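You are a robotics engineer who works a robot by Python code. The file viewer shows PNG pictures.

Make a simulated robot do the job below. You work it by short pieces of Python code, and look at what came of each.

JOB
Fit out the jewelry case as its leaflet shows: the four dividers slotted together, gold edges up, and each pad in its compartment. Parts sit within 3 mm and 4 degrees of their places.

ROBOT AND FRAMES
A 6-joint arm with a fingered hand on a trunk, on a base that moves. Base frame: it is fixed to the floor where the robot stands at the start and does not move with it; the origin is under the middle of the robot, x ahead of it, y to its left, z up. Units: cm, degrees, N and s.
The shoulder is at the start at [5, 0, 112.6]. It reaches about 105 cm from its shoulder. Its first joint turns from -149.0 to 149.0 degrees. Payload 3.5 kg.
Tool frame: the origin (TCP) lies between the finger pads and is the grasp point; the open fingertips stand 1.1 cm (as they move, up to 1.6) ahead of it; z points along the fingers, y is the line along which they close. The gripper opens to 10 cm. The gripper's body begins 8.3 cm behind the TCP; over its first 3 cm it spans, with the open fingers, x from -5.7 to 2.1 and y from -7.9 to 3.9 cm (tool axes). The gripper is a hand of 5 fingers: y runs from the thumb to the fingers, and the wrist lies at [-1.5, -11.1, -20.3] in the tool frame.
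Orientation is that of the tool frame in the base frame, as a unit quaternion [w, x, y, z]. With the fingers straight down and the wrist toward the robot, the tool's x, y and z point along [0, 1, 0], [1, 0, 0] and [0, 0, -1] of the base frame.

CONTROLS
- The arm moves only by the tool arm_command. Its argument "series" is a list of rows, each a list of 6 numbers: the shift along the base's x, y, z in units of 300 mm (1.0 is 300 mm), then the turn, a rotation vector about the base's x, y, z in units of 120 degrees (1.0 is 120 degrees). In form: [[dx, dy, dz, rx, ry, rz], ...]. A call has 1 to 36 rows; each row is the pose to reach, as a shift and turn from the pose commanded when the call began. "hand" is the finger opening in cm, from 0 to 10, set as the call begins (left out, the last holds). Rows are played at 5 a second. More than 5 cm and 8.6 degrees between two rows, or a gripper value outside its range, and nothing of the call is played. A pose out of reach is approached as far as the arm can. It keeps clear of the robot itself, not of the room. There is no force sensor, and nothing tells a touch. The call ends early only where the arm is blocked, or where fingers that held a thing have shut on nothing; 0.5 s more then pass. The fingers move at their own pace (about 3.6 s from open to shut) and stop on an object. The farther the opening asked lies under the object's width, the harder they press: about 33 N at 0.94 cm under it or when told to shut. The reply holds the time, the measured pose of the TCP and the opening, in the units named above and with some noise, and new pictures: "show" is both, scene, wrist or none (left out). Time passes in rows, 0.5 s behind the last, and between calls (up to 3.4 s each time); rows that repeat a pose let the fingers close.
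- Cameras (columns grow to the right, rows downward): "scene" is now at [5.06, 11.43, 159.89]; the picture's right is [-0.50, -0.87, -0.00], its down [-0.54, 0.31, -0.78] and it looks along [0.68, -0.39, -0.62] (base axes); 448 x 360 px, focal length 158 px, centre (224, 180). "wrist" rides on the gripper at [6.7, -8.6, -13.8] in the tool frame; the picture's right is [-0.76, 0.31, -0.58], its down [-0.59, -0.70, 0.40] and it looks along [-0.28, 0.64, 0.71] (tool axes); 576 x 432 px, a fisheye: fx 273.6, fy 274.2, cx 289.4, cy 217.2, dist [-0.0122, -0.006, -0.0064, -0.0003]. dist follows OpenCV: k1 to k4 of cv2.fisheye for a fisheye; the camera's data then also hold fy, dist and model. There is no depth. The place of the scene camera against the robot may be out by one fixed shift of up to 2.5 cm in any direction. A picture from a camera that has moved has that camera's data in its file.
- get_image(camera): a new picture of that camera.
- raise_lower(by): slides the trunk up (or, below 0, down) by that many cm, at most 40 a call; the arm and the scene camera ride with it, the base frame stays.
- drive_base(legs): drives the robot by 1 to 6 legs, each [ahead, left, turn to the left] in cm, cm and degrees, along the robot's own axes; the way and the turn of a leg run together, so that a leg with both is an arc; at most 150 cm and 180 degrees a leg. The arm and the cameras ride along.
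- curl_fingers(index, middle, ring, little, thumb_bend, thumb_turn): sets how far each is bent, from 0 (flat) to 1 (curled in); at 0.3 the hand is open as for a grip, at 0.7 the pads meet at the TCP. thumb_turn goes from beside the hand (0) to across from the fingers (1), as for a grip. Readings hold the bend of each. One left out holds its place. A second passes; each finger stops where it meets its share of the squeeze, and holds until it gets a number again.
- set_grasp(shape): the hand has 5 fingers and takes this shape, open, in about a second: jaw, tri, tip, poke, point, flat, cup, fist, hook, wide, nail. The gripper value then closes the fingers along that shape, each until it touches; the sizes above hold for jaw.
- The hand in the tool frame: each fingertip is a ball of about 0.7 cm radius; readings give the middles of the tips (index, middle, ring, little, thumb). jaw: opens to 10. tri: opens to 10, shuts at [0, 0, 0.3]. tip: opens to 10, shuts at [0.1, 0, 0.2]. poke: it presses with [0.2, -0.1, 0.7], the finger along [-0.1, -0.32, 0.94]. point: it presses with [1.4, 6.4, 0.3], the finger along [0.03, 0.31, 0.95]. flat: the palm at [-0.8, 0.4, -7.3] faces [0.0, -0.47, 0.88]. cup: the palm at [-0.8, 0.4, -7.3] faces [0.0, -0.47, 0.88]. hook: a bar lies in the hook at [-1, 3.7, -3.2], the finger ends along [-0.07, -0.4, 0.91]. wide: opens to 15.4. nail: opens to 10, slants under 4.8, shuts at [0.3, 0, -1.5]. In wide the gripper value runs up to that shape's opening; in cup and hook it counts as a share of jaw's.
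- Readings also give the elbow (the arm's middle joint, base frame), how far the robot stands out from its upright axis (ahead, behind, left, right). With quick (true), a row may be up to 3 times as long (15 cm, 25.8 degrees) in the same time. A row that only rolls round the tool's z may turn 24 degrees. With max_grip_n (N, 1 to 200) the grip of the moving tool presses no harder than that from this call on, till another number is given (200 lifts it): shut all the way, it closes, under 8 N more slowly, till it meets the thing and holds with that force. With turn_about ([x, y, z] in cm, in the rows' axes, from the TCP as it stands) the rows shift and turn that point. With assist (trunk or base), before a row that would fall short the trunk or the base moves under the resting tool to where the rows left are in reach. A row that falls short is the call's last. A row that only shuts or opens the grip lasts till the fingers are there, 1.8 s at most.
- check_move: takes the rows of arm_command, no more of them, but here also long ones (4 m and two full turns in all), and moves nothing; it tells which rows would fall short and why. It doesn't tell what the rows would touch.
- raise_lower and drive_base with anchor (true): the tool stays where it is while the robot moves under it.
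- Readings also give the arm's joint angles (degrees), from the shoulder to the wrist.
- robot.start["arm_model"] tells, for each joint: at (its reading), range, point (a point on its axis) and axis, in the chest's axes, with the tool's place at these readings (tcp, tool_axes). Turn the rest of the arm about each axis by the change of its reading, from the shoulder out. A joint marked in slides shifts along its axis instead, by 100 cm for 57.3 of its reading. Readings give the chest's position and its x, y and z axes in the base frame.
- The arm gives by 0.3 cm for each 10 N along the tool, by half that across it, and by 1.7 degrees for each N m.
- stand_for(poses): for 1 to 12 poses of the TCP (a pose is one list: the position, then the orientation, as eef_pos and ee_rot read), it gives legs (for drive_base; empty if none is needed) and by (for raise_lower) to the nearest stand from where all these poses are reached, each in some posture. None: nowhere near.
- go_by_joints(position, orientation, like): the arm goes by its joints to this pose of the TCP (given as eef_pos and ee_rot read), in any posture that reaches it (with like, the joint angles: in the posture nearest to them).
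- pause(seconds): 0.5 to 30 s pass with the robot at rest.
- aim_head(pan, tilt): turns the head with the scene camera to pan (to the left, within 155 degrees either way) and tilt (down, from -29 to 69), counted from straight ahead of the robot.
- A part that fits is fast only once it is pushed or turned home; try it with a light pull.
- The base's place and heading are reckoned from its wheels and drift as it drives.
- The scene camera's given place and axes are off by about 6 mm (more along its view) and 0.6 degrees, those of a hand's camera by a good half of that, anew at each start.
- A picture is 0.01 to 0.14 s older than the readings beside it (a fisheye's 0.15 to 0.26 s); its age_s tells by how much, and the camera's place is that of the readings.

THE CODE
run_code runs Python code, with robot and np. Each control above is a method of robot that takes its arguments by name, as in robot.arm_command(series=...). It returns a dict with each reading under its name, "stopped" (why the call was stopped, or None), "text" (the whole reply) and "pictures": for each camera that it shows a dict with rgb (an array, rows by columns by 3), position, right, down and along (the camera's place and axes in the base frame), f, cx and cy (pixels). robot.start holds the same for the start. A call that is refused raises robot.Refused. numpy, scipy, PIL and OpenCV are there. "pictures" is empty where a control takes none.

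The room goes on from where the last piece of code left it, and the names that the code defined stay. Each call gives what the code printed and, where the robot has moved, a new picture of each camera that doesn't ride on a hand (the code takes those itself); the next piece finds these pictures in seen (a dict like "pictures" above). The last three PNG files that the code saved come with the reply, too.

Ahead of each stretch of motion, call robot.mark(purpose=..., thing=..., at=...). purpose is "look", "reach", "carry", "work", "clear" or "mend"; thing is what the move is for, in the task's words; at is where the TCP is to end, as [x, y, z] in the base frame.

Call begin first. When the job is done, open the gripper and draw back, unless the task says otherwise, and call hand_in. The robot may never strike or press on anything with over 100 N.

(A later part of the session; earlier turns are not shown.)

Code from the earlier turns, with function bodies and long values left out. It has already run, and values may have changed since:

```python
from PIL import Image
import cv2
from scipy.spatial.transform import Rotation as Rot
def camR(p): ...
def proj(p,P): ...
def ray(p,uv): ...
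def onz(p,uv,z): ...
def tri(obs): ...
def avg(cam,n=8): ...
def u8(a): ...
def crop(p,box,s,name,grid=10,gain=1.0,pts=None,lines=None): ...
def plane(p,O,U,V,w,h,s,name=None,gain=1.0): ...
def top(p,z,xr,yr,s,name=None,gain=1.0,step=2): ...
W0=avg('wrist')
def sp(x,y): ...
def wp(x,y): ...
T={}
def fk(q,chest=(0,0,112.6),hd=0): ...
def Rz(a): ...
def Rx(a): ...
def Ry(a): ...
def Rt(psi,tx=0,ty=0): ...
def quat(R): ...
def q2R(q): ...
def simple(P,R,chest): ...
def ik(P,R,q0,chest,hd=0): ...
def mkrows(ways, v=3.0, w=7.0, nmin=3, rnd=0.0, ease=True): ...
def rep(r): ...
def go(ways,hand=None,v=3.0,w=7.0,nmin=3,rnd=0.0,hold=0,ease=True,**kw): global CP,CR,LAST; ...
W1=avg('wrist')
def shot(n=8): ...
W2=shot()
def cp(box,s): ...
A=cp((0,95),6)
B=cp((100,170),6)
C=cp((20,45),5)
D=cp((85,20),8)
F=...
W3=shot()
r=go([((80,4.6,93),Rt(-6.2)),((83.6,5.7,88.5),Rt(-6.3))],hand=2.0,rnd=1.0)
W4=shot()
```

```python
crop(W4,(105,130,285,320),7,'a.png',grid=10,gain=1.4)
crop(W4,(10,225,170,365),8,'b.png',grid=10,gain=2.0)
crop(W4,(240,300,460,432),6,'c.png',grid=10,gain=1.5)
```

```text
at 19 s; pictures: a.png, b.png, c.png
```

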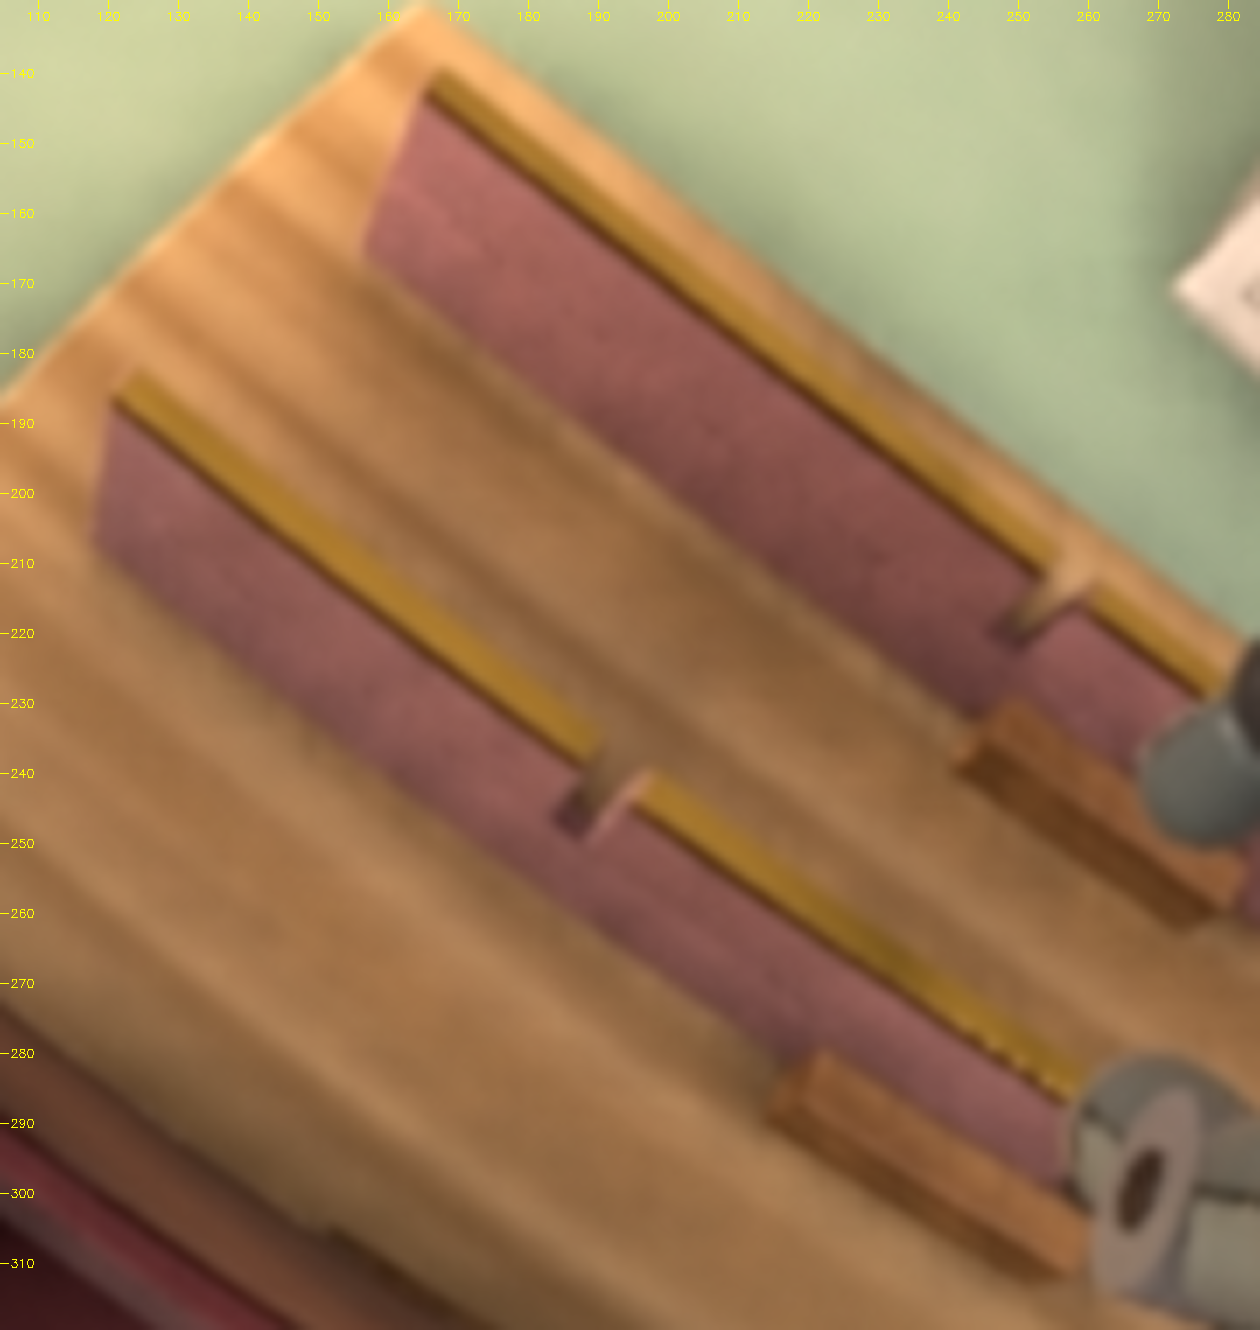

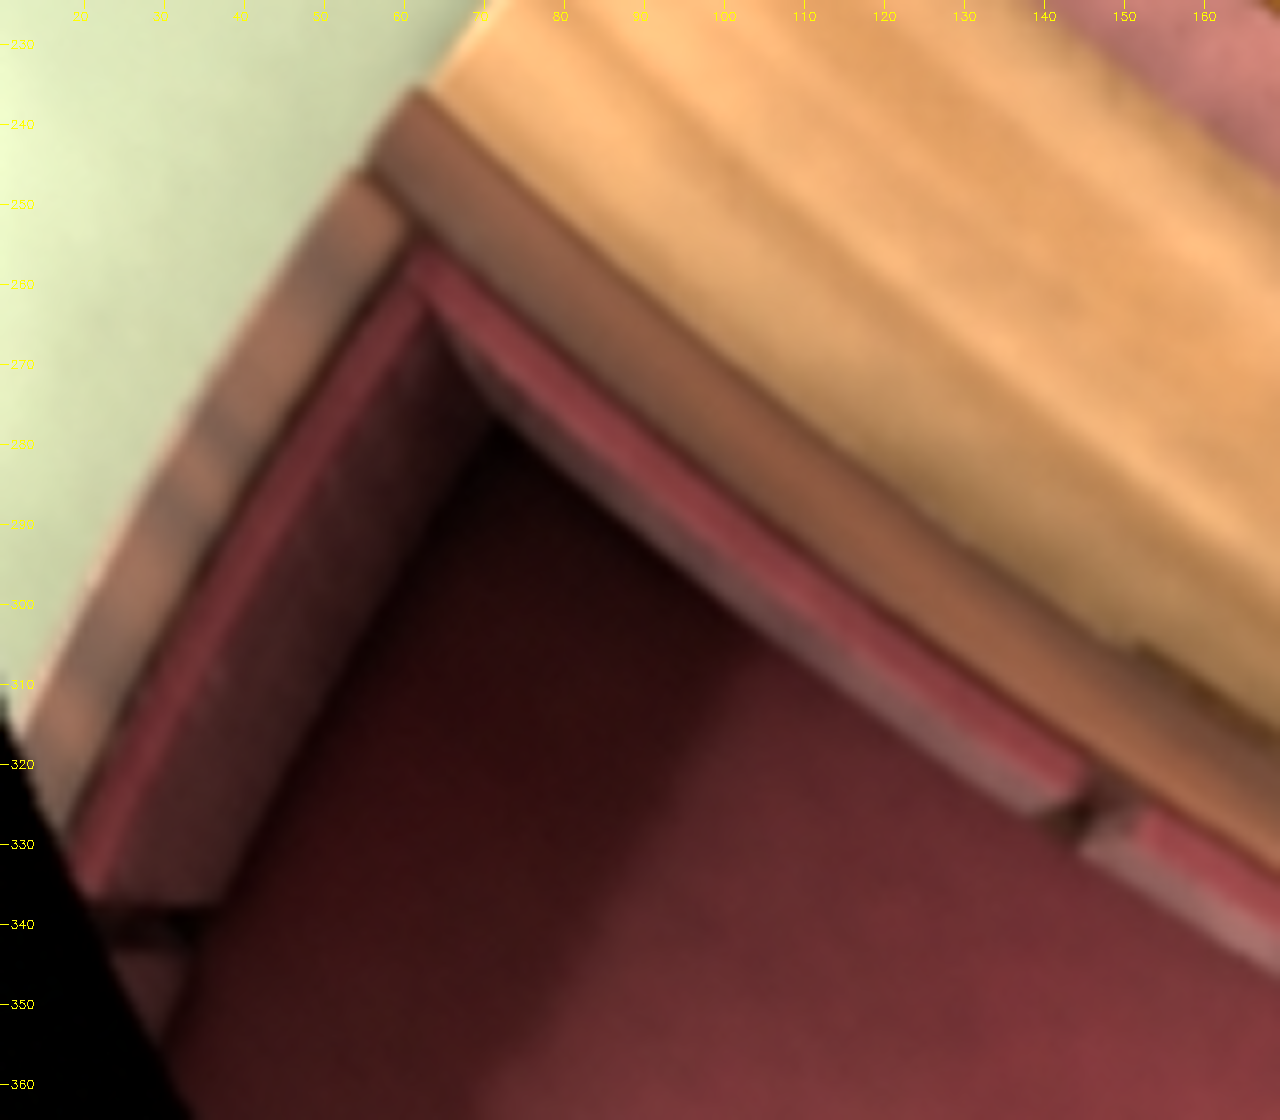

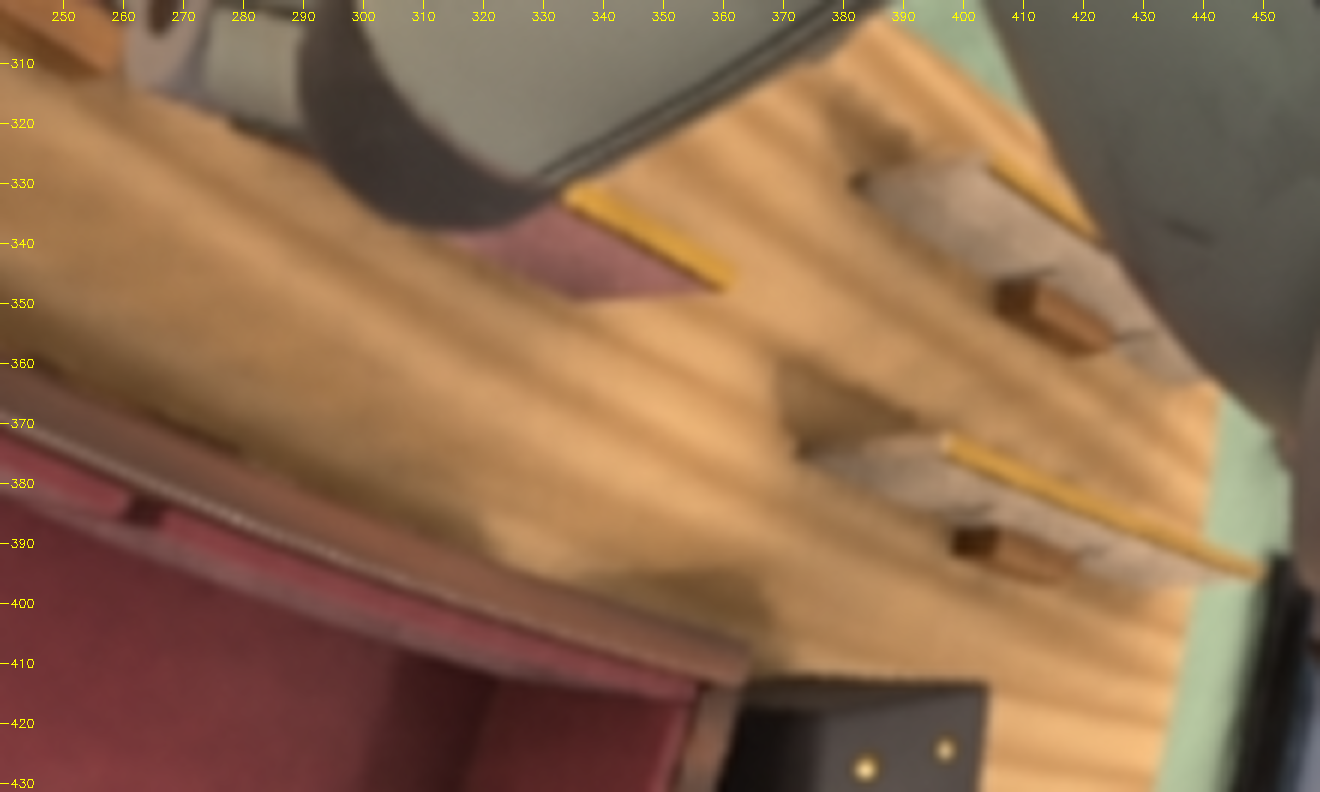

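```python
from scipy.ndimage import map_coordinates
M=dict(cx=68.75,cy=6.9,cyaw=-6.2,zr=86.2,HA=9.05,HB=13.05,tw=0.8,tl=0.4,dzl=0.1,zf=82.3,ga1=-3.1,ga2=2.2,gb1=5.9,gb2=-2.5,gw=0.4,
 zb=81.55,byaw=-6.2,ba0=-12.0,ba1=23.0,bb0=-41.0,bb1=14.5,
 Ll=24.35,Lh=3.5,Lt=0.3,Sl=16.3,Sh=3.5,sw=0.5,
 L1x=83.68,L1y=5.62,L1z=85.03,L1yaw=-6.3,L1lean=0.,L1tilt=0.,L2x=89.26,L2y=5.0,L2z=85.03,L2yaw=174.,L2lean=0.,L2tilt=0.,
 S1x=79.6,S1y=-21.6,S1z=85.03,S1yaw=-6.3,S1lean=0.,S1tilt=0.,S2x=85.5,S2y=-22.3,S2z=85.03,S2yaw=174.,S2lean=0.,S2tilt=0.,
 m0=0.,m1=0.,m2=0.,m3=0.,m4=0.,m5=0.,o0x=0.,o0y=0.,o0a=0.)
VW={}
def addview(name,W,grp=1,objs=('L1','L2','S1','S2')):
    W['name']=name;W['grp']=grp;W['objs']=list(objs);VW[name]=W
    for i in range(6): M[f'{name}_{i}']=0.
def cam(W,M_=None):
    m=M_ or M;n=W['name'];R=camR(W);p=np.array(W['position'],float)
    p=p+R@np.array([m['m0'],m['m1'],m['m2']]);R=R@Rot.from_rotvec(np.radians([m['m3'],m['m4'],m['m5']])).as_matrix()
    p=p+np.array([m[f'{n}_{i}'] for i in range(3)]);R=Rot.from_rotvec(np.radians([m[f'{n}_{i}'] for i in range(3,6)])).as_matrix()@R
    g=W['grp']
    if g!=1:
        H=Rz(m[f'o{g}a']);c=np.array([68,0,0]);p=H@(p-c)+c+[m[f'o{g}x'],m[f'o{g}y'],0];R=H@R
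    q={k:W[k] for k in ('rgb','f','fy','cx','cy','dist','model')};q.update(position=p,right=R[:,0],down=R[:,1],along=R[:,2]);return q
def caseF(m): return np.array([m['cx'],m['cy'],0]),Rz(m['cyaw'])
def divF(m,n): return np.array([m[n+'x'],m[n+'y'],m[n+'z']]),Rz(m[n+'yaw'])@Rx(m[n+'tilt'])@Ry(m[n+'lean'])
def divdims(m,n):
    if n[0]=='L': return m['Ll']/2,m['Lh'],m['Lt']/2,sorted([m['gb1'],m['gb2']])
    return m['Sl']/2,m['Sh'],m['Lt']/2,sorted([-m['ga1'],-m['ga2']])
def edges(m,W):
    # name -> (A,B,weight); choice of edges depends on the reported camera place only
    E={};c0=np.array(W['position'])
    O,R=caseF(m);O0,R0_=caseF(M);c=R0_.T@(c0-O0)
    def add(n,a,b,w=1.): E[n]=(O+R@np.array(a,float),O+R@np.array(b,float),w)
    HA,HB,zr=m['HA'],m['HB'],m['zr'];ia=HA-m['tw']-m['tl'];ib=HB-m['tw']-m['tl'];zl=zr-m['dzl'];g=m['gw']/2
    for s in (1,-1):
        add(f'rimA{s}',(s*HA,-HB+.9,zr),(s*HA,HB-.9,zr),1 if s*c[0]<9 else .3)
        add(f'rimB{s}',(-HA+.9,s*HB,zr),(HA-.9,s*HB,zr),1 if s*c[1]<13 else .3)
        bs=[-ib,m['gb2']-g,m['gb2']+g,m['gb1']-g,m['gb1']+g,ib];as_=[-ia,m['ga1']-g,m['ga1']+g,m['ga2']-g,m['ga2']+g,ia]
        for k in range(3):
            add(f'linA{s}{k}',(s*ia,bs[2*k],zl),(s*ia,bs[2*k+1],zl),.7)
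            add(f'linB{s}{k}',(as_[2*k],s*ib,zl),(as_[2*k+1],s*ib,zl),.7)
            if s*c[0]<8: add(f'loA{s}{k}',(s*(ia+m['tl']),bs[2*k],zl),(s*(ia+m['tl']),bs[2*k+1],zl),.4)
            if s*c[1]<12: add(f'loB{s}{k}',(as_[2*k],s*(ib+m['tl']),zl),(as_[2*k+1],s*(ib+m['tl']),zl),.4)
        for k in range(1,5):
            if s*c[0]<4: add(f'grA{s}{k}',(s*ia,bs[k],zl-.1),(s*ia,bs[k],m['zf']+.2),1.)
            if s*c[1]<8: add(f'grB{s}{k}',(as_[k],s*ib,zl-.1),(as_[k],s*ib,m['zf']+.2),1.)
    R=Rz(m['byaw']);O=np.array([68.75,6.9,0]);zb=m['zb']
    add('bdBack',(m['ba1'],m['bb0'],zb),(m['ba1'],m['bb1'],zb),.7)
    if c[1]<15: add('bdLeft',(m['ba0'],m['bb1'],zb),(m['ba1'],m['bb1'],zb),.7)
    if c[1]>-41: add('bdRight',(m['ba0'],m['bb0'],zb),(m['ba1'],m['bb0'],zb),.7)
    if c[0]>-14: add('bdFront',(m['ba0'],m['bb0'],zb),(m['ba0'],m['bb1'],zb),.7)
    if 'lf00' in m:
        L=[np.array([m[f'lf{i}{j}'] for j in range(3)]) for i in range(4)]
        for i in range(4): E[f'leaf{i}']=(L[i],L[(i+1)%4],.7)
    for n in W['objs']:
        O,R=divF(m,n);O0,R0_=divF(M,n);c=R0_.T@(c0-O0);hl,h,t,sl=divdims(m,n);s=W.setdefault('side',{}).setdefault(n,1 if c[0]>0 else -1)
        ys=[-hl,sl[0]-.4,sl[0]+.4,sl[1]-.4,sl[1]+.4,hl]
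        for k in range(3):
            add(f'{n}tn{k}',(s*t,ys[2*k],0),(s*t,ys[2*k+1],0));add(f'{n}tf{k}',(-s*t,ys[2*k],0),(-s*t,ys[2*k+1],0))
            add(f'{n}b{k}',(s*t,ys[2*k],-h),(s*t,ys[2*k+1],-h))
        for e in (1,-1):
            see=W['side'].setdefault(n+str(e),e*c[1]>hl);ss=-s if see else s
            add(f'{n}e{e}',(ss*t,e*hl,-.1),(ss*t,e*hl,-h),1.5)
    return E
def boxes(m,W):
    O,R=caseF(m);HA,HB,zr=m['HA'],m['HB'],m['zr'];Bx=[]
    for t,z in ((m['tw'],zr),(m['tw']+m['tl'],zr-m['dzl'])):
        Bx+=[(O,R,(HA-t,-HB,m['zb']),(HA,HB,z)),(O,R,(-HA,-HB,m['zb']),(-HA+t,HB,z)),(O,R,(-HA,HB-t,m['zb']),(HA,HB,z)),(O,R,(-HA,-HB,m['zb']),(HA,-HB+t,z))]
    for n in W['objs']:
        O,R=divF(m,n);hl,h,t,sl=divdims(m,n);Bx.append((O,R,(-t,-hl,-h),(t,hl,0)))
    for n in ('L1','L2','S1','S2'):
        Bx.append((np.array([m[n+'x'],m[n+'y'],m['zb']]),Rz(-6.2),(-1.1,-2.3,-.5),(1.1,2.3,1.4)))
    Bx+=W.get('pads',PADS)
    return Bx
PADS=[(np.array([72.6,-12.6,81.5]),Rz(8),(-3.1,-2.9,0),(3.1,2.9,4.9)),(np.array([62.3,-13.3,81.5]),Rz(-15),(-2.8,-4.2,0),(2.8,4.2,4.9)),(np.array([57.2,-23.5,81.5]),Rz(-2),(-2.6,-4.8,0),(2.6,4.8,4.9))]
HM=np.zeros((432,576),np.uint8)
cv2.circle(HM,(289,217),287,1,-1);HM[:4]=0;HM[-4:]=0;HM[:,:4]=0
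cv2.fillPoly(HM,[np.array([(254,245),(266,226),(305,178),(360,148),(400,150),(450,178),(512,232),(540,205),(576,200),(576,432),(450,432),(448,376),(420,350),(394,305),(330,341),(305,342),(255,322),(250,290),(258,268)])],0)
def occluded(X,c,Bx):
    oc=np.zeros(len(X),bool)
    for O,R,lo,hi in Bx:
        x=(X-O)@R;d=(c-O)@R-x;lo=np.array(lo)+.02;hi=np.array(hi)-.02
        with np.errstate(divide='ignore',invalid='ignore'):
            t1=(lo-x)/d;t2=(hi-x)/d
        tn=np.minimum(t1,t2).max(1);tf=np.maximum(t1,t2).min(1)
        oc|=(tn<tf)&(tf>0.001)&(tn<1)
    return oc
def measure(W,win=2.0,thr=4.0):
    q=cam(W);E=edges(M,W);Bx=boxes(M,W);out={};img=W['rgb'];offs=np.arange(-win-1,win+1.01,.25)
    hm=W.get('HM',HM)
    for n,(A_,B_,w) in E.items():
        uv=proj(q,np.linspace(A_,B_,20));Lp=np.linalg.norm(np.diff(uv,axis=0),axis=1).sum()
        if Lp<7: continue
        k=max(1,int((Lp-4)/7));e=2.2/Lp;bs=np.linspace(e,1-e,k+1);res=[]
        for i in range(k):
            ts=np.linspace(bs[i],bs[i+1],9);X=A_+ts[:,None]*(B_-A_);uv=proj(q,X)
            if (uv<0).any() or (uv[:,0]>575).any() or (uv[:,1]>431).any(): continue
            if not hm[uv[:,1].astype(int),uv[:,0].astype(int)].all(): continue
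            if occluded(X,q['position'],Bx).any(): continue
            d=uv[-1]-uv[0];d/=np.linalg.norm(d);nn=np.array([-d[1],d[0]])
            S=uv[None]+offs[:,None,None]*nn
            pr=cv2.remap(img,S[...,0].astype(np.float32),S[...,1].astype(np.float32),cv2.INTER_CUBIC).mean(1)
            g=np.linalg.norm(pr[4:]-pr[:-4],axis=1);o=offs[2:-2]
            pk=[j for j in range(2,len(g)-2) if g[j]>=g[j-2:j+3].max() and g[j]>thr]
            if not pk: continue
            j=max(pk,key=lambda j:g[j]*np.exp(-.5*(o[j]/(win*.7))**2))
            c2=np.polyfit(o[j-2:j+3]-o[j],g[j-2:j+3],2);dd=o[j]+np.clip(-c2[1]/(2*c2[0]),-.25,.25)
            res.append([ts[4],*(uv[4]+dd*nn),*nn,w*min(1,g[j]/14)])
        if res: out[n]=np.array(res)
    W['meas']=out
def vres(m,W,detail=False):
    q=cam(W,m);E=edges(m,W);ks=[n for n in W['meas'] if n in E]
    X=np.vstack([E[n][0]+W['meas'][n][:,:1]*(E[n][1]-E[n][0]) for n in ks]);a=np.vstack([W['meas'][n] for n in ks])
    r=((proj(q,X)-a[:,1:3])*a[:,3:5]).sum(1)
    if detail:
        i=0;o={}
        for n in ks: k=len(W['meas'][n]);o[n]=(k,round(float(np.median(r[i:i+k])),2));i+=k
        return o
    return r*a[:,5]/.35
PRI={'m0':(0,.4),'m1':(0,.4),'m2':(0,.5),'m3':(0,.4),'m4':(0,.4),'m5':(0,.4),'o0x':(0,.5),'o0y':(0,.5),'o0a':(0,.5),'dzl':(.1,.1),'tl':(.4,.1),'zf':(82.3,.3)}
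def fit(views,keys,sp=.02,sa=.03,pri={},show=False):
    keys=list(keys)+[f'{v}_{i}' for v in views for i in range(6)];x0=np.array([M[k] for k in keys],float)
    mu=x0.copy();sg=np.full(len(keys),3.)
    for i,k in enumerate(keys):
        if k in pri: mu[i],sg[i]=pri[k]
        elif k in PRI: mu[i],sg[i]=PRI[k]
        elif '_' in k: mu[i]=0;sg[i]=sp if int(k[-1])<3 else sa
    x=x0.copy()
    for it in range(5):
        m=dict(M);m.update(zip(keys,x));H=np.diag(1/sg**2);b=(x-mu)/sg**2;rms={}
        for v in views:
            W=VW[v];r=vres(m,W);J=np.zeros((len(r),len(keys)))
            for i,k in enumerate(keys):
                if '_' in k and not k.startswith(v+'_'): continue
                m2=dict(m);m2[k]+=1e-3;J[:,i]=(vres(m2,W)-r)/1e-3
            w=1/(1+(r/1.2)**2)*.3;H+=J.T@(J*w[:,None]);b+=J.T@(w*r);rms[v]=(len(r),round(float(np.median(np.abs(r))*.35*1.48),2))
        x=x-np.linalg.solve(H,b)
    M.update({k:float(a) for k,a in zip(keys,x)});sd=np.sqrt(np.diag(np.linalg.inv(H)))
    if show:
        print(rms);print(' '.join(f'{k}={a:.2f}({s:.2f})' for k,a,s in zip(keys,x,sd) if '_' not in k))
        for v in views: print(v,np.array([M[f'{v}_{i}'] for i in range(6)]))
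def overlay(W,box,s,name,gain=1.5):
    q=cam(W);E=edges(M,W);crop(q,box,s,name,gain=gain,grid=20)
    a=np.array(Image.open(name));Bx=boxes(M,W)
    for n,(A_,B_,w) in E.items():
        X=np.linspace(A_,B_,int(np.linalg.norm(B_-A_)*8)+2);uv=proj(q,X[~occluded(X,q['position'],Bx)])
        for u,v in uv: cv2.circle(a,(int((u-box[0]+.5)*s),int((v-box[1]+.5)*s)),0 if s<5 else 1,(0,255,255),-1)
    for n,z in W.get('meas',{}).items():
        for u,v in z[:,1:3]: cv2.circle(a,(int((u-box[0]+.5)*s),int((v-box[1]+.5)*s)),1 if s<5 else 2,(0,0,255),-1)
    Image.fromarray(a).save(name)
for n,W,g in (('W0',W0,0),('W1',W1,0),('W2',W2,0),('W3',W3,1),('W4',W4,1)): addview(n,W,g)
h2=lambda x,y:(x/2-.5,y/2-.5)
Lf=[tri([(W1,h2(321,151)),(W2,h2(455,257)),(W0,wp(561,180))]),tri([(W1,h2(588,402)),(W0,wp(921,528))]),tri([(W1,h2(792,213)),(W2,h2(943,342)),(W0,wp(1250,217))]),tri([(W3,h2(682,32)),(W4,h2(876,26))])]
print(Lf)
for i in range(4):
    for j in range(3): M[f'lf{i}{j}']=float(Lf[i][0][j])
O,R=caseF(M)
for W,uv in ((W4,h2(331,261)),(W2,h2(11,528)),(W1,h2(402,752)),(W0,wp(895,543))): print(R.T@(onz(W,uv,81.55)-O))
overlay(W4,(0,100,460,432),3,'a.png');overlay(W3,(0,90,380,432),3,'b.png')
```

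```text
[(array([99.43,  6.47, 80.57]), [0.3, 1.1, 0.4]), (array([ 92.15, -34.87,  80.81]), [0.1, 0.0]), (array([106.88, -37.61, 106.58]), [0.4, 1.3, 1.2]), (array([112.42,   4.08, 106.86]), [0.2, 0.2])]
[24.18 14.83 81.55]
[-11.18  14.68  81.55]
[-11.32 -39.14  81.55]
[ 24.1  -38.85  81.55]
at 19 s; pictures: a.png, b.png
```

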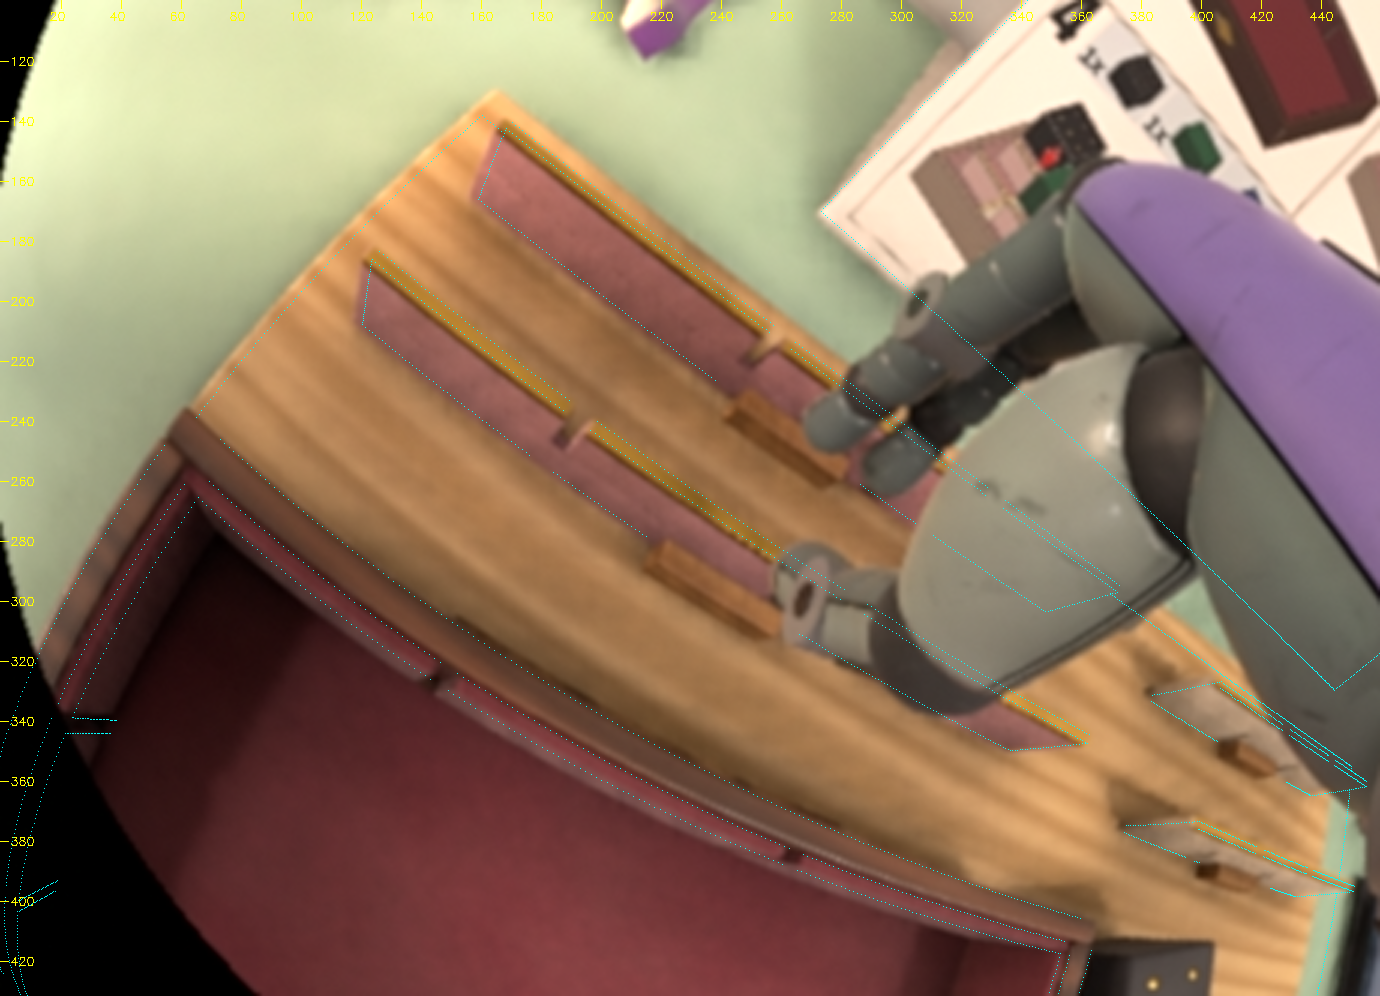

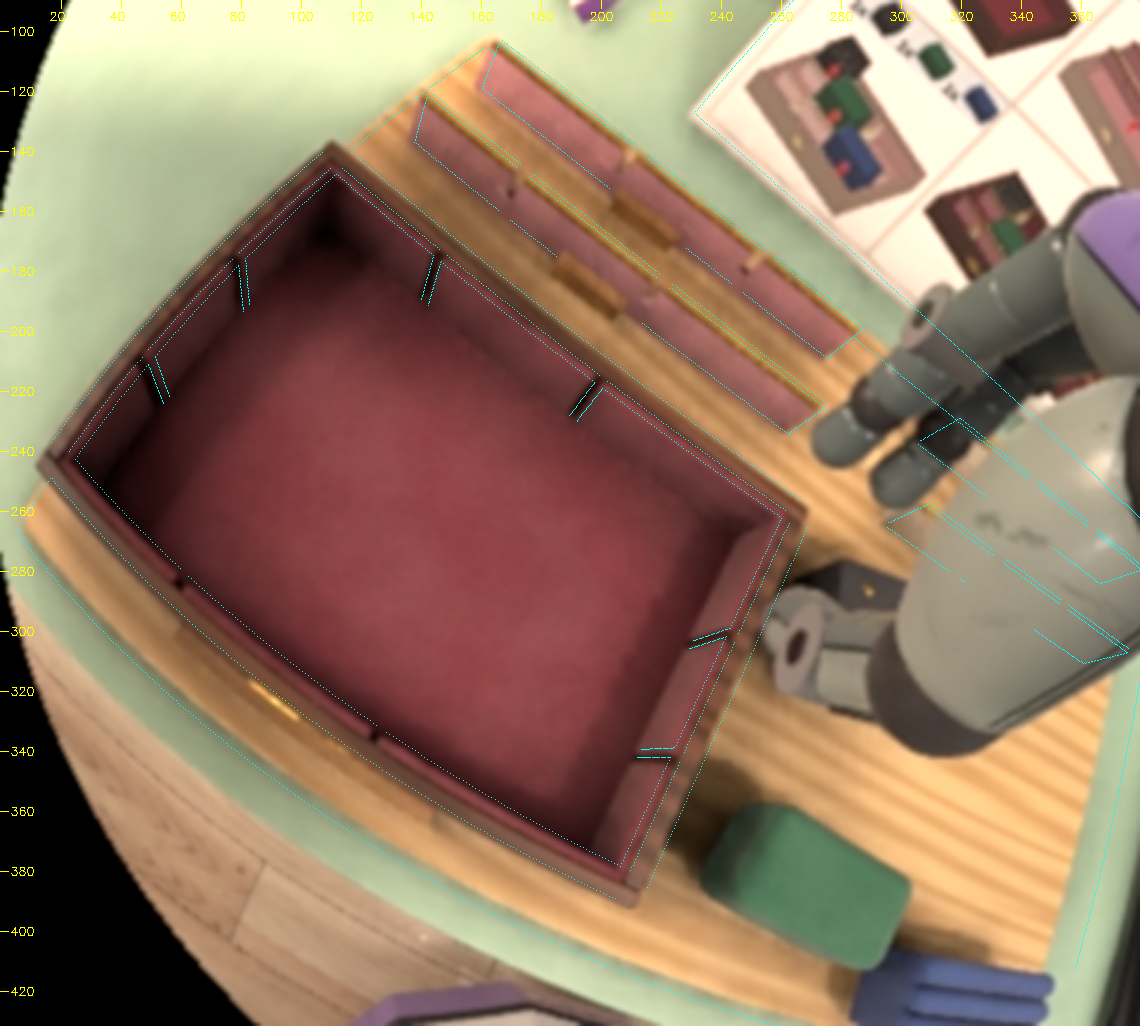

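```python
import time
M.update(ba0=-11.25,ba1=24.15,bb0=-39.0,bb1=14.75,HA=9.1,HB=13.1,cx=68.7,tw=.75)
VS=['W0','W1','W2','W3','W4']
KM=['m0','m1','m2','m3','m4','m5','o0x','o0y','o0a'];KB=['zb','byaw','ba0','ba1','bb0','bb1']+[f'lf{i}{j}' for i in range(4) for j in range(3)]
KC=['cx','cy','cyaw','zr','HA','HB'];KC2=['tw','tl','dzl','ga1','ga2','gb1','gb2','gw']
KD=['Ll','Lh','Lt','Sl','Sh'];KP=lambda n:[n+k for k in ('x','y','z','yaw','lean','tilt')]
t0=time.time()
for win in (4,2.5):
    for v in VS:
        measure(VW[v],win);VW[v]['meas']={k:a for k,a in VW[v]['meas'].items() if k[:2] in('ri','bd','le')}
    fit(VS,KM+KB+KC,sp=.05,sa=.1,show=True)
for win in (3,2,1.5):
    for v in VS: measure(VW[v],win)
    fit(VS,KM+KB+KC+KC2+[k for k in KD if k!='Lt' or win<2]+sum([KP(n)[:4] for n in ('L1','L2','S1','S2')],[]),sp=.05,sa=.1,show=win<2)
print(time.time()-t0)
overlay(W4,(0,100,460,432),3,'a.png');overlay(W3,(0,90,300,400),4,'b.png');overlay(W1,(0,40,300,260),4,'c.png')
```

```text
{'W0': (83, 0.13), 'W1': (193, 0.17), 'W2': (223, 0.12), 'W3': (213, 0.11), 'W4': (151, 0.18)}
m0=0.06(0.37) m1=-0.04(0.38) m2=0.05(0.46) m3=-0.11(0.16) m4=0.14(0.13) m5=0.02(0.12) o0x=-0.11(0.08) o0y=0.17(0.08) o0a=0.20(0.11) zb=80.99(0.45) byaw=-6.17(0.17) ba0=-11.42(0.42) ba1=24.70(0.42) bb0=-39.11(0.39) bb1=14.95(0.40) lf00=99.07(0.43) lf01=6.49(0.38) lf02=80.71(0.46) lf10=92.09(0.68) lf11=-34.98(0.40) lf12=80.53(0.67) lf20=106.95(0.45) lf21=-37.59(0.39) lf22=106.63(0.46) lf30=113.72(0.48) lf31=3.84(0.38) lf32=106.74(0.45) cx=68.76(0.41) cy=6.92(0.39) cyaw=-6.20(0.17) zr=86.19(0.43) HA=9.13(0.03) HB=13.06(0.04)
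W0 [-0.01  0.   -0.02 -0.01  0.1   0.02]
W1 [ 0.02  0.02 -0.01  0.07 -0.03 -0.01]
W2 [-0.02 -0.02  0.05 -0.1  -0.07 -0.  ]
W3 [ 0.   -0.01  0.03  0.01 -0.07 -0.08]
W4 [-0.    0.01 -0.06  0.02  0.08  0.06]
{'W0': (82, 0.12), 'W1': (190, 0.14), 'W2': (226, 0.11), 'W3': (214, 0.11), 'W4': (153, 0.13)}
m0=0.06(0.37) m1=-0.05(0.37) m2=0.08(0.46) m3=-0.15(0.16) m4=0.10(0.13) m5=0.04(0.12) o0x=-0.11(0.08) o0y=0.17(0.08) o0a=0.21(0.11) zb=80.93(0.45) byaw=-6.18(0.17) ba0=-11.41(0.42) ba1=24.73(0.42) bb0=-39.13(0.39) bb1=14.99(0.40) lf00=99.05(0.43) lf01=6.48(0.38) lf02=80.69(0.46) lf10=92.14(0.73) lf11=-34.98(0.40) lf12=80.42(0.71) lf20=106.94(0.45) lf21=-37.61(0.39) lf22=106.56(0.46) lf30=113.83(0.47) lf31=3.81(0.38) lf32=106.72(0.45) cx=68.77(0.41) cy=6.92(0.39) cyaw=-6.22(0.17) zr=86.16(0.43) HA=9.13(0.03) HB=13.07(0.04)
W0 [-0.01  0.   -0.02 -0.01  0.11  0.02]
W1 [ 0.02  0.02 -0.01  0.07 -0.03 -0.01]
W2 [-0.02 -0.02  0.05 -0.1  -0.07 -0.01]
W3 [ 0.   -0.01  0.03  0.01 -0.08 -0.08]
W4 [-0.    0.01 -0.06  0.01  0.08  0.06]
{'W0': (174, 0.21), 'W1': (363, 0.18), 'W2': (457, 0.18), 'W3': (448, 0.19), 'W4': (382, 0.22)}
m0=0.09(0.36) m1=-0.05(0.36) m2=0.12(0.44) m3=-0.19(0.14) m4=0.05(0.12) m5=-0.01(0.11) o0x=-0.11(0.07) o0y=0.19(0.08) o0a=0.20(0.10) zb=80.93(0.43) byaw=-6.16(0.16) ba0=-11.44(0.40) ba1=24.63(0.40) bb0=-39.13(0.38) bb1=14.94(0.39) lf00=99.02(0.41) lf01=6.47(0.37) lf02=80.64(0.44) lf10=92.05(0.69) lf11=-34.96(0.38) lf12=80.42(0.67) lf20=106.93(0.44) lf21=-37.59(0.37) lf22=106.49(0.43) lf30=113.79(0.44) lf31=3.81(0.37) lf32=106.64(0.43) cx=68.79(0.39) cy=6.91(0.38) cyaw=-6.18(0.15) zr=86.00(0.41) HA=9.16(0.02) HB=13.14(0.04) tw=0.71(0.02) tl=0.48(0.02) dzl=0.07(0.04) ga1=-3.31(0.04) ga2=2.17(0.04) gb1=5.76(0.06) gb2=-2.56(0.05) gw=0.45(0.04) Ll=24.52(0.08) Lh=3.66(0.03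) Lt=0.35(0.02) Sl=16.69(0.13) Sh=3.30(0.09) L1x=83.71(0.39) L1y=5.64(0.37) L1z=84.95(0.41) L1yaw=-6.24(0.17) L2x=89.14(0.39) L2y=5.06(0.37) L2z=84.99(0.42) L2yaw=173.54(0.21) S1x=79.78(0.40) S1y=-21.56(0.37) S1z=84.44(0.42) S1yaw=-6.08(0.30) S2x=85.65(0.41) S2y=-22.22(0.38) S2z=84.74(0.44) S2yaw=173.76(0.52)
W0 [-0.    0.01 -0.02 -0.    0.09  0.03]
W1 [ 0.03  0.02 -0.01  0.07 -0.03 -0.03]
W2 [-0.02 -0.02  0.05 -0.12 -0.06 -0.  ]
W3 [-0.01 -0.    0.04  0.01 -0.08 -0.08]
W4 [ 0.01  0.   -0.06  0.02  0.08  0.07]
11.431469202041626
at 19 s; pictures: a.png, b.png, c.png
```

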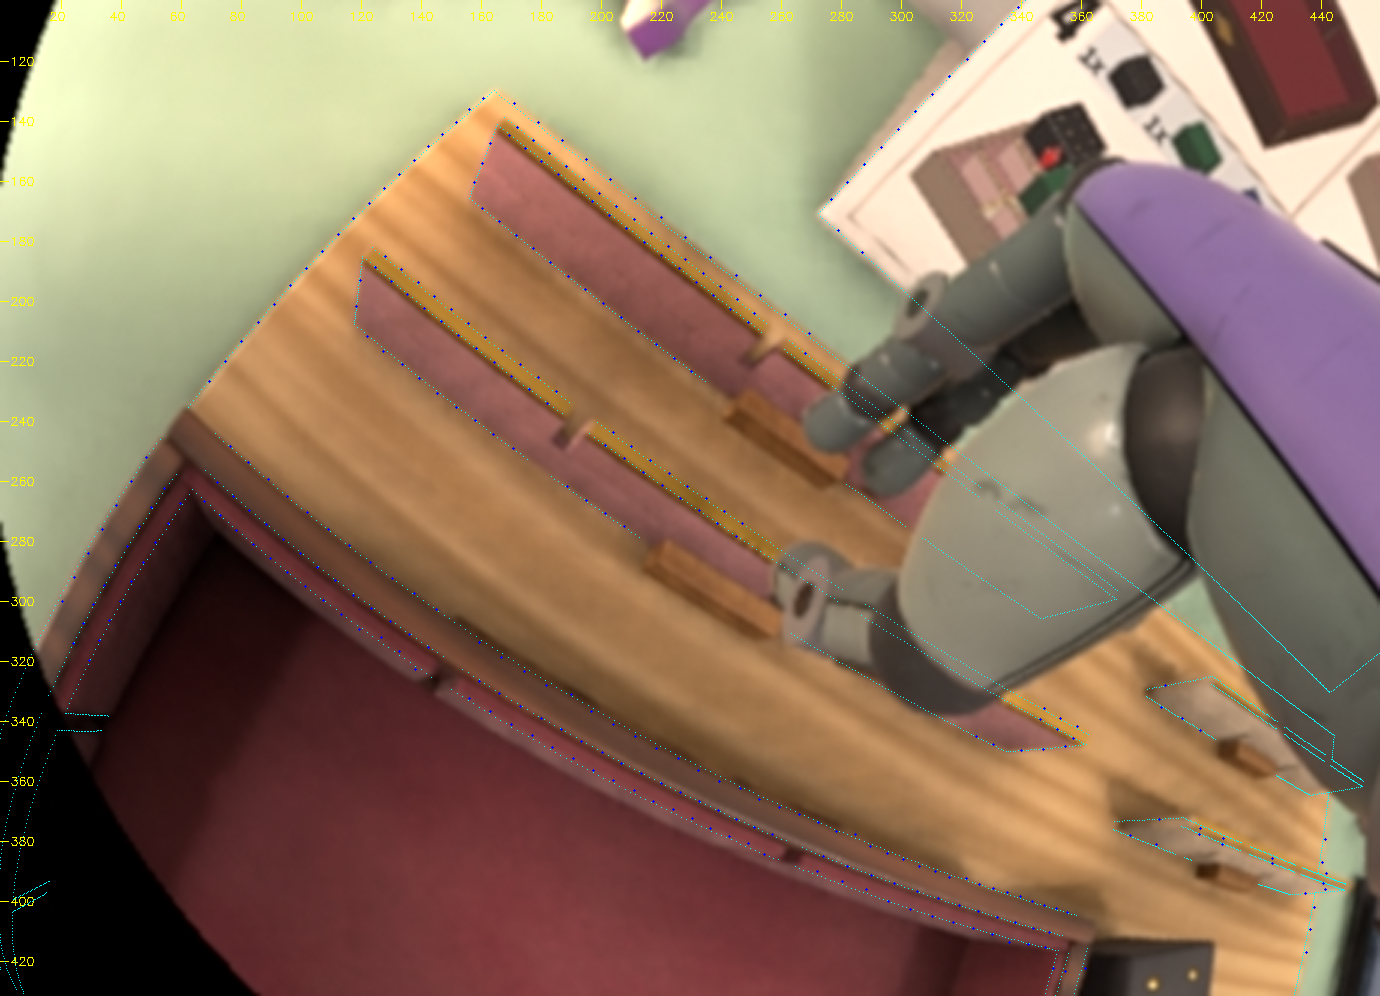

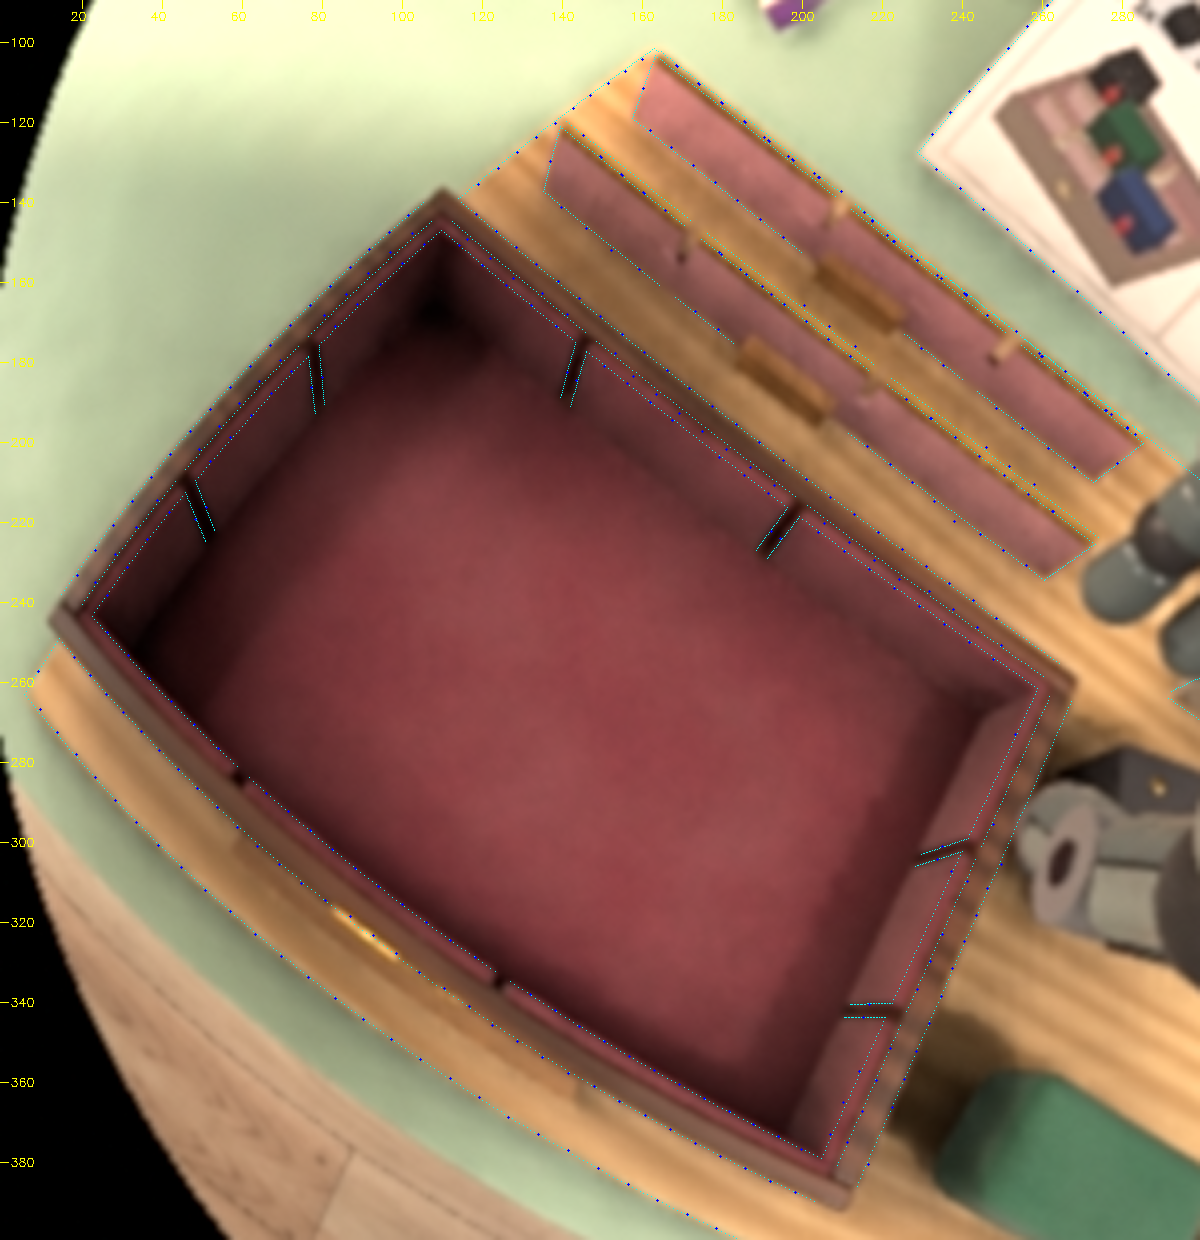

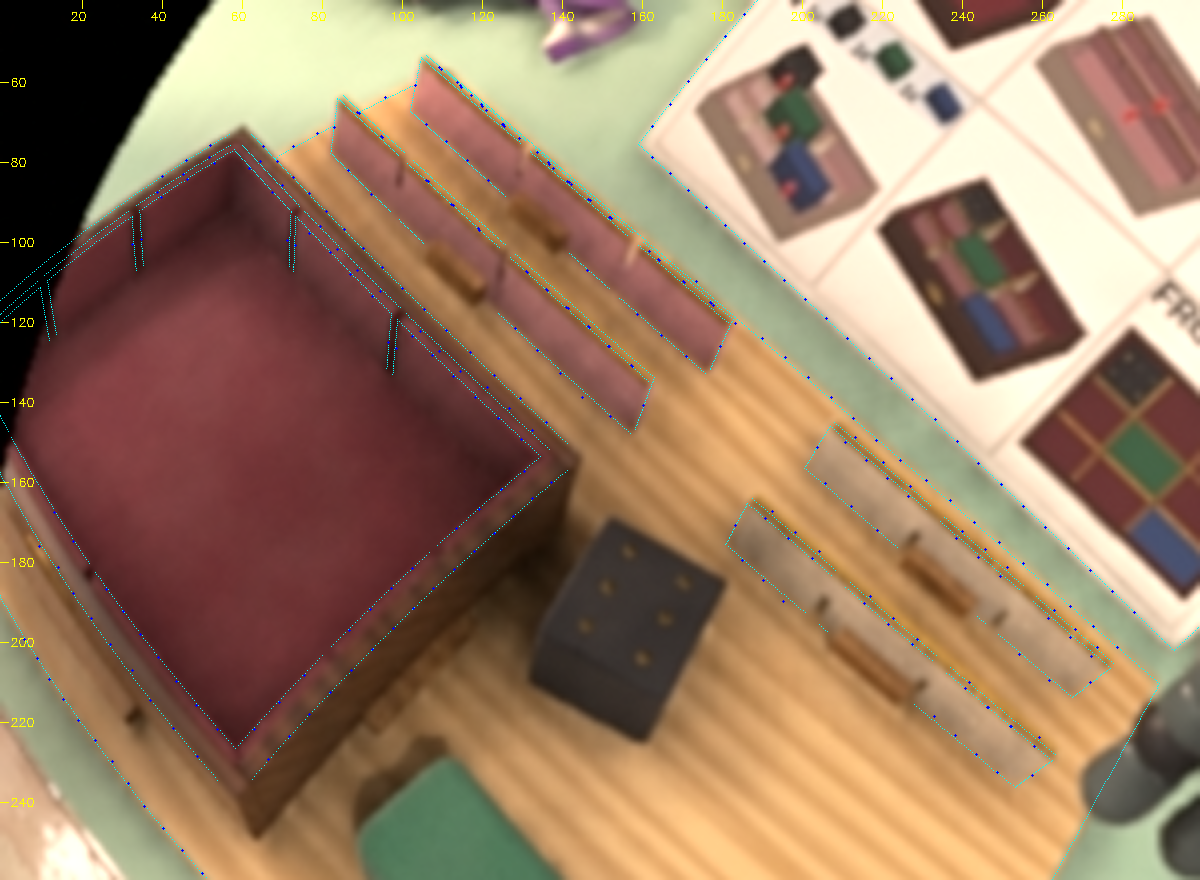

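```python
RM=Rot.from_matrix([q2R(W['r']['ee_rot']).T@camR(W) for W in VW.values()]).mean().as_matrix();PM=np.array([6.71,-8.63,-13.78])
def tcp_of(W):
    q=cam(W);R=camR(q)@Rot.from_rotvec(np.radians([M['m3'],M['m4'],M['m5']])).as_matrix().T
    p=q['position']-R@np.array([M['m0'],M['m1'],M['m2']]);Rt_=R@RM.T
    return p-Rt_@PM,Rt_
def rv(R): return np.degrees(Rot.from_matrix(R).as_rotvec())
for W in (W2,W3,W4):
    p,R=tcp_of(W);print(p,W['CP'],W['r']['eef_pos'],rv(R@W['CR'].T))
def tipsview(W,name,box=(240,205,330,335),s=8):
    p,R=tcp_of(W);q=cam(W);pts=[]
    for t in np.array(W['r']['fingertips'])[[0,1,4]]:
        c=p+R@t;d=c-q['position'];d/=np.linalg.norm(d);u=np.cross(d,[0,0,1]);u/=np.linalg.norm(u);v=np.cross(d,u)
        pts+=[c]+[c+.7*(np.cos(a)*u+np.sin(a)*v) for a in np.arange(0,6.28,.3)]
    crop(q,box,s,name,pts=pts,gain=1.4)
tipsview(W4,'a.png');tipsview(W1,'b.png');tipsview(W0,'c.png',(215,170,350,380),5)
```

```text
[ 67.84  -1.73 101.04] [ 68.  -2. 101.] [67.94, -1.94, 101.01] [-0.   -0.03  0.01]
[ 67.62  -1.54 100.9 ] [ 68.  -2. 101.] [67.65, -1.46, 101.02] [ 0.02 -0.06  0.13]
[83.74  5.73 88.64] [83.6  5.7 88.5] [83.82, 5.65, 88.86] [0.09 0.07 0.46]
at 19 s; pictures: a.png, b.png, c.png
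```

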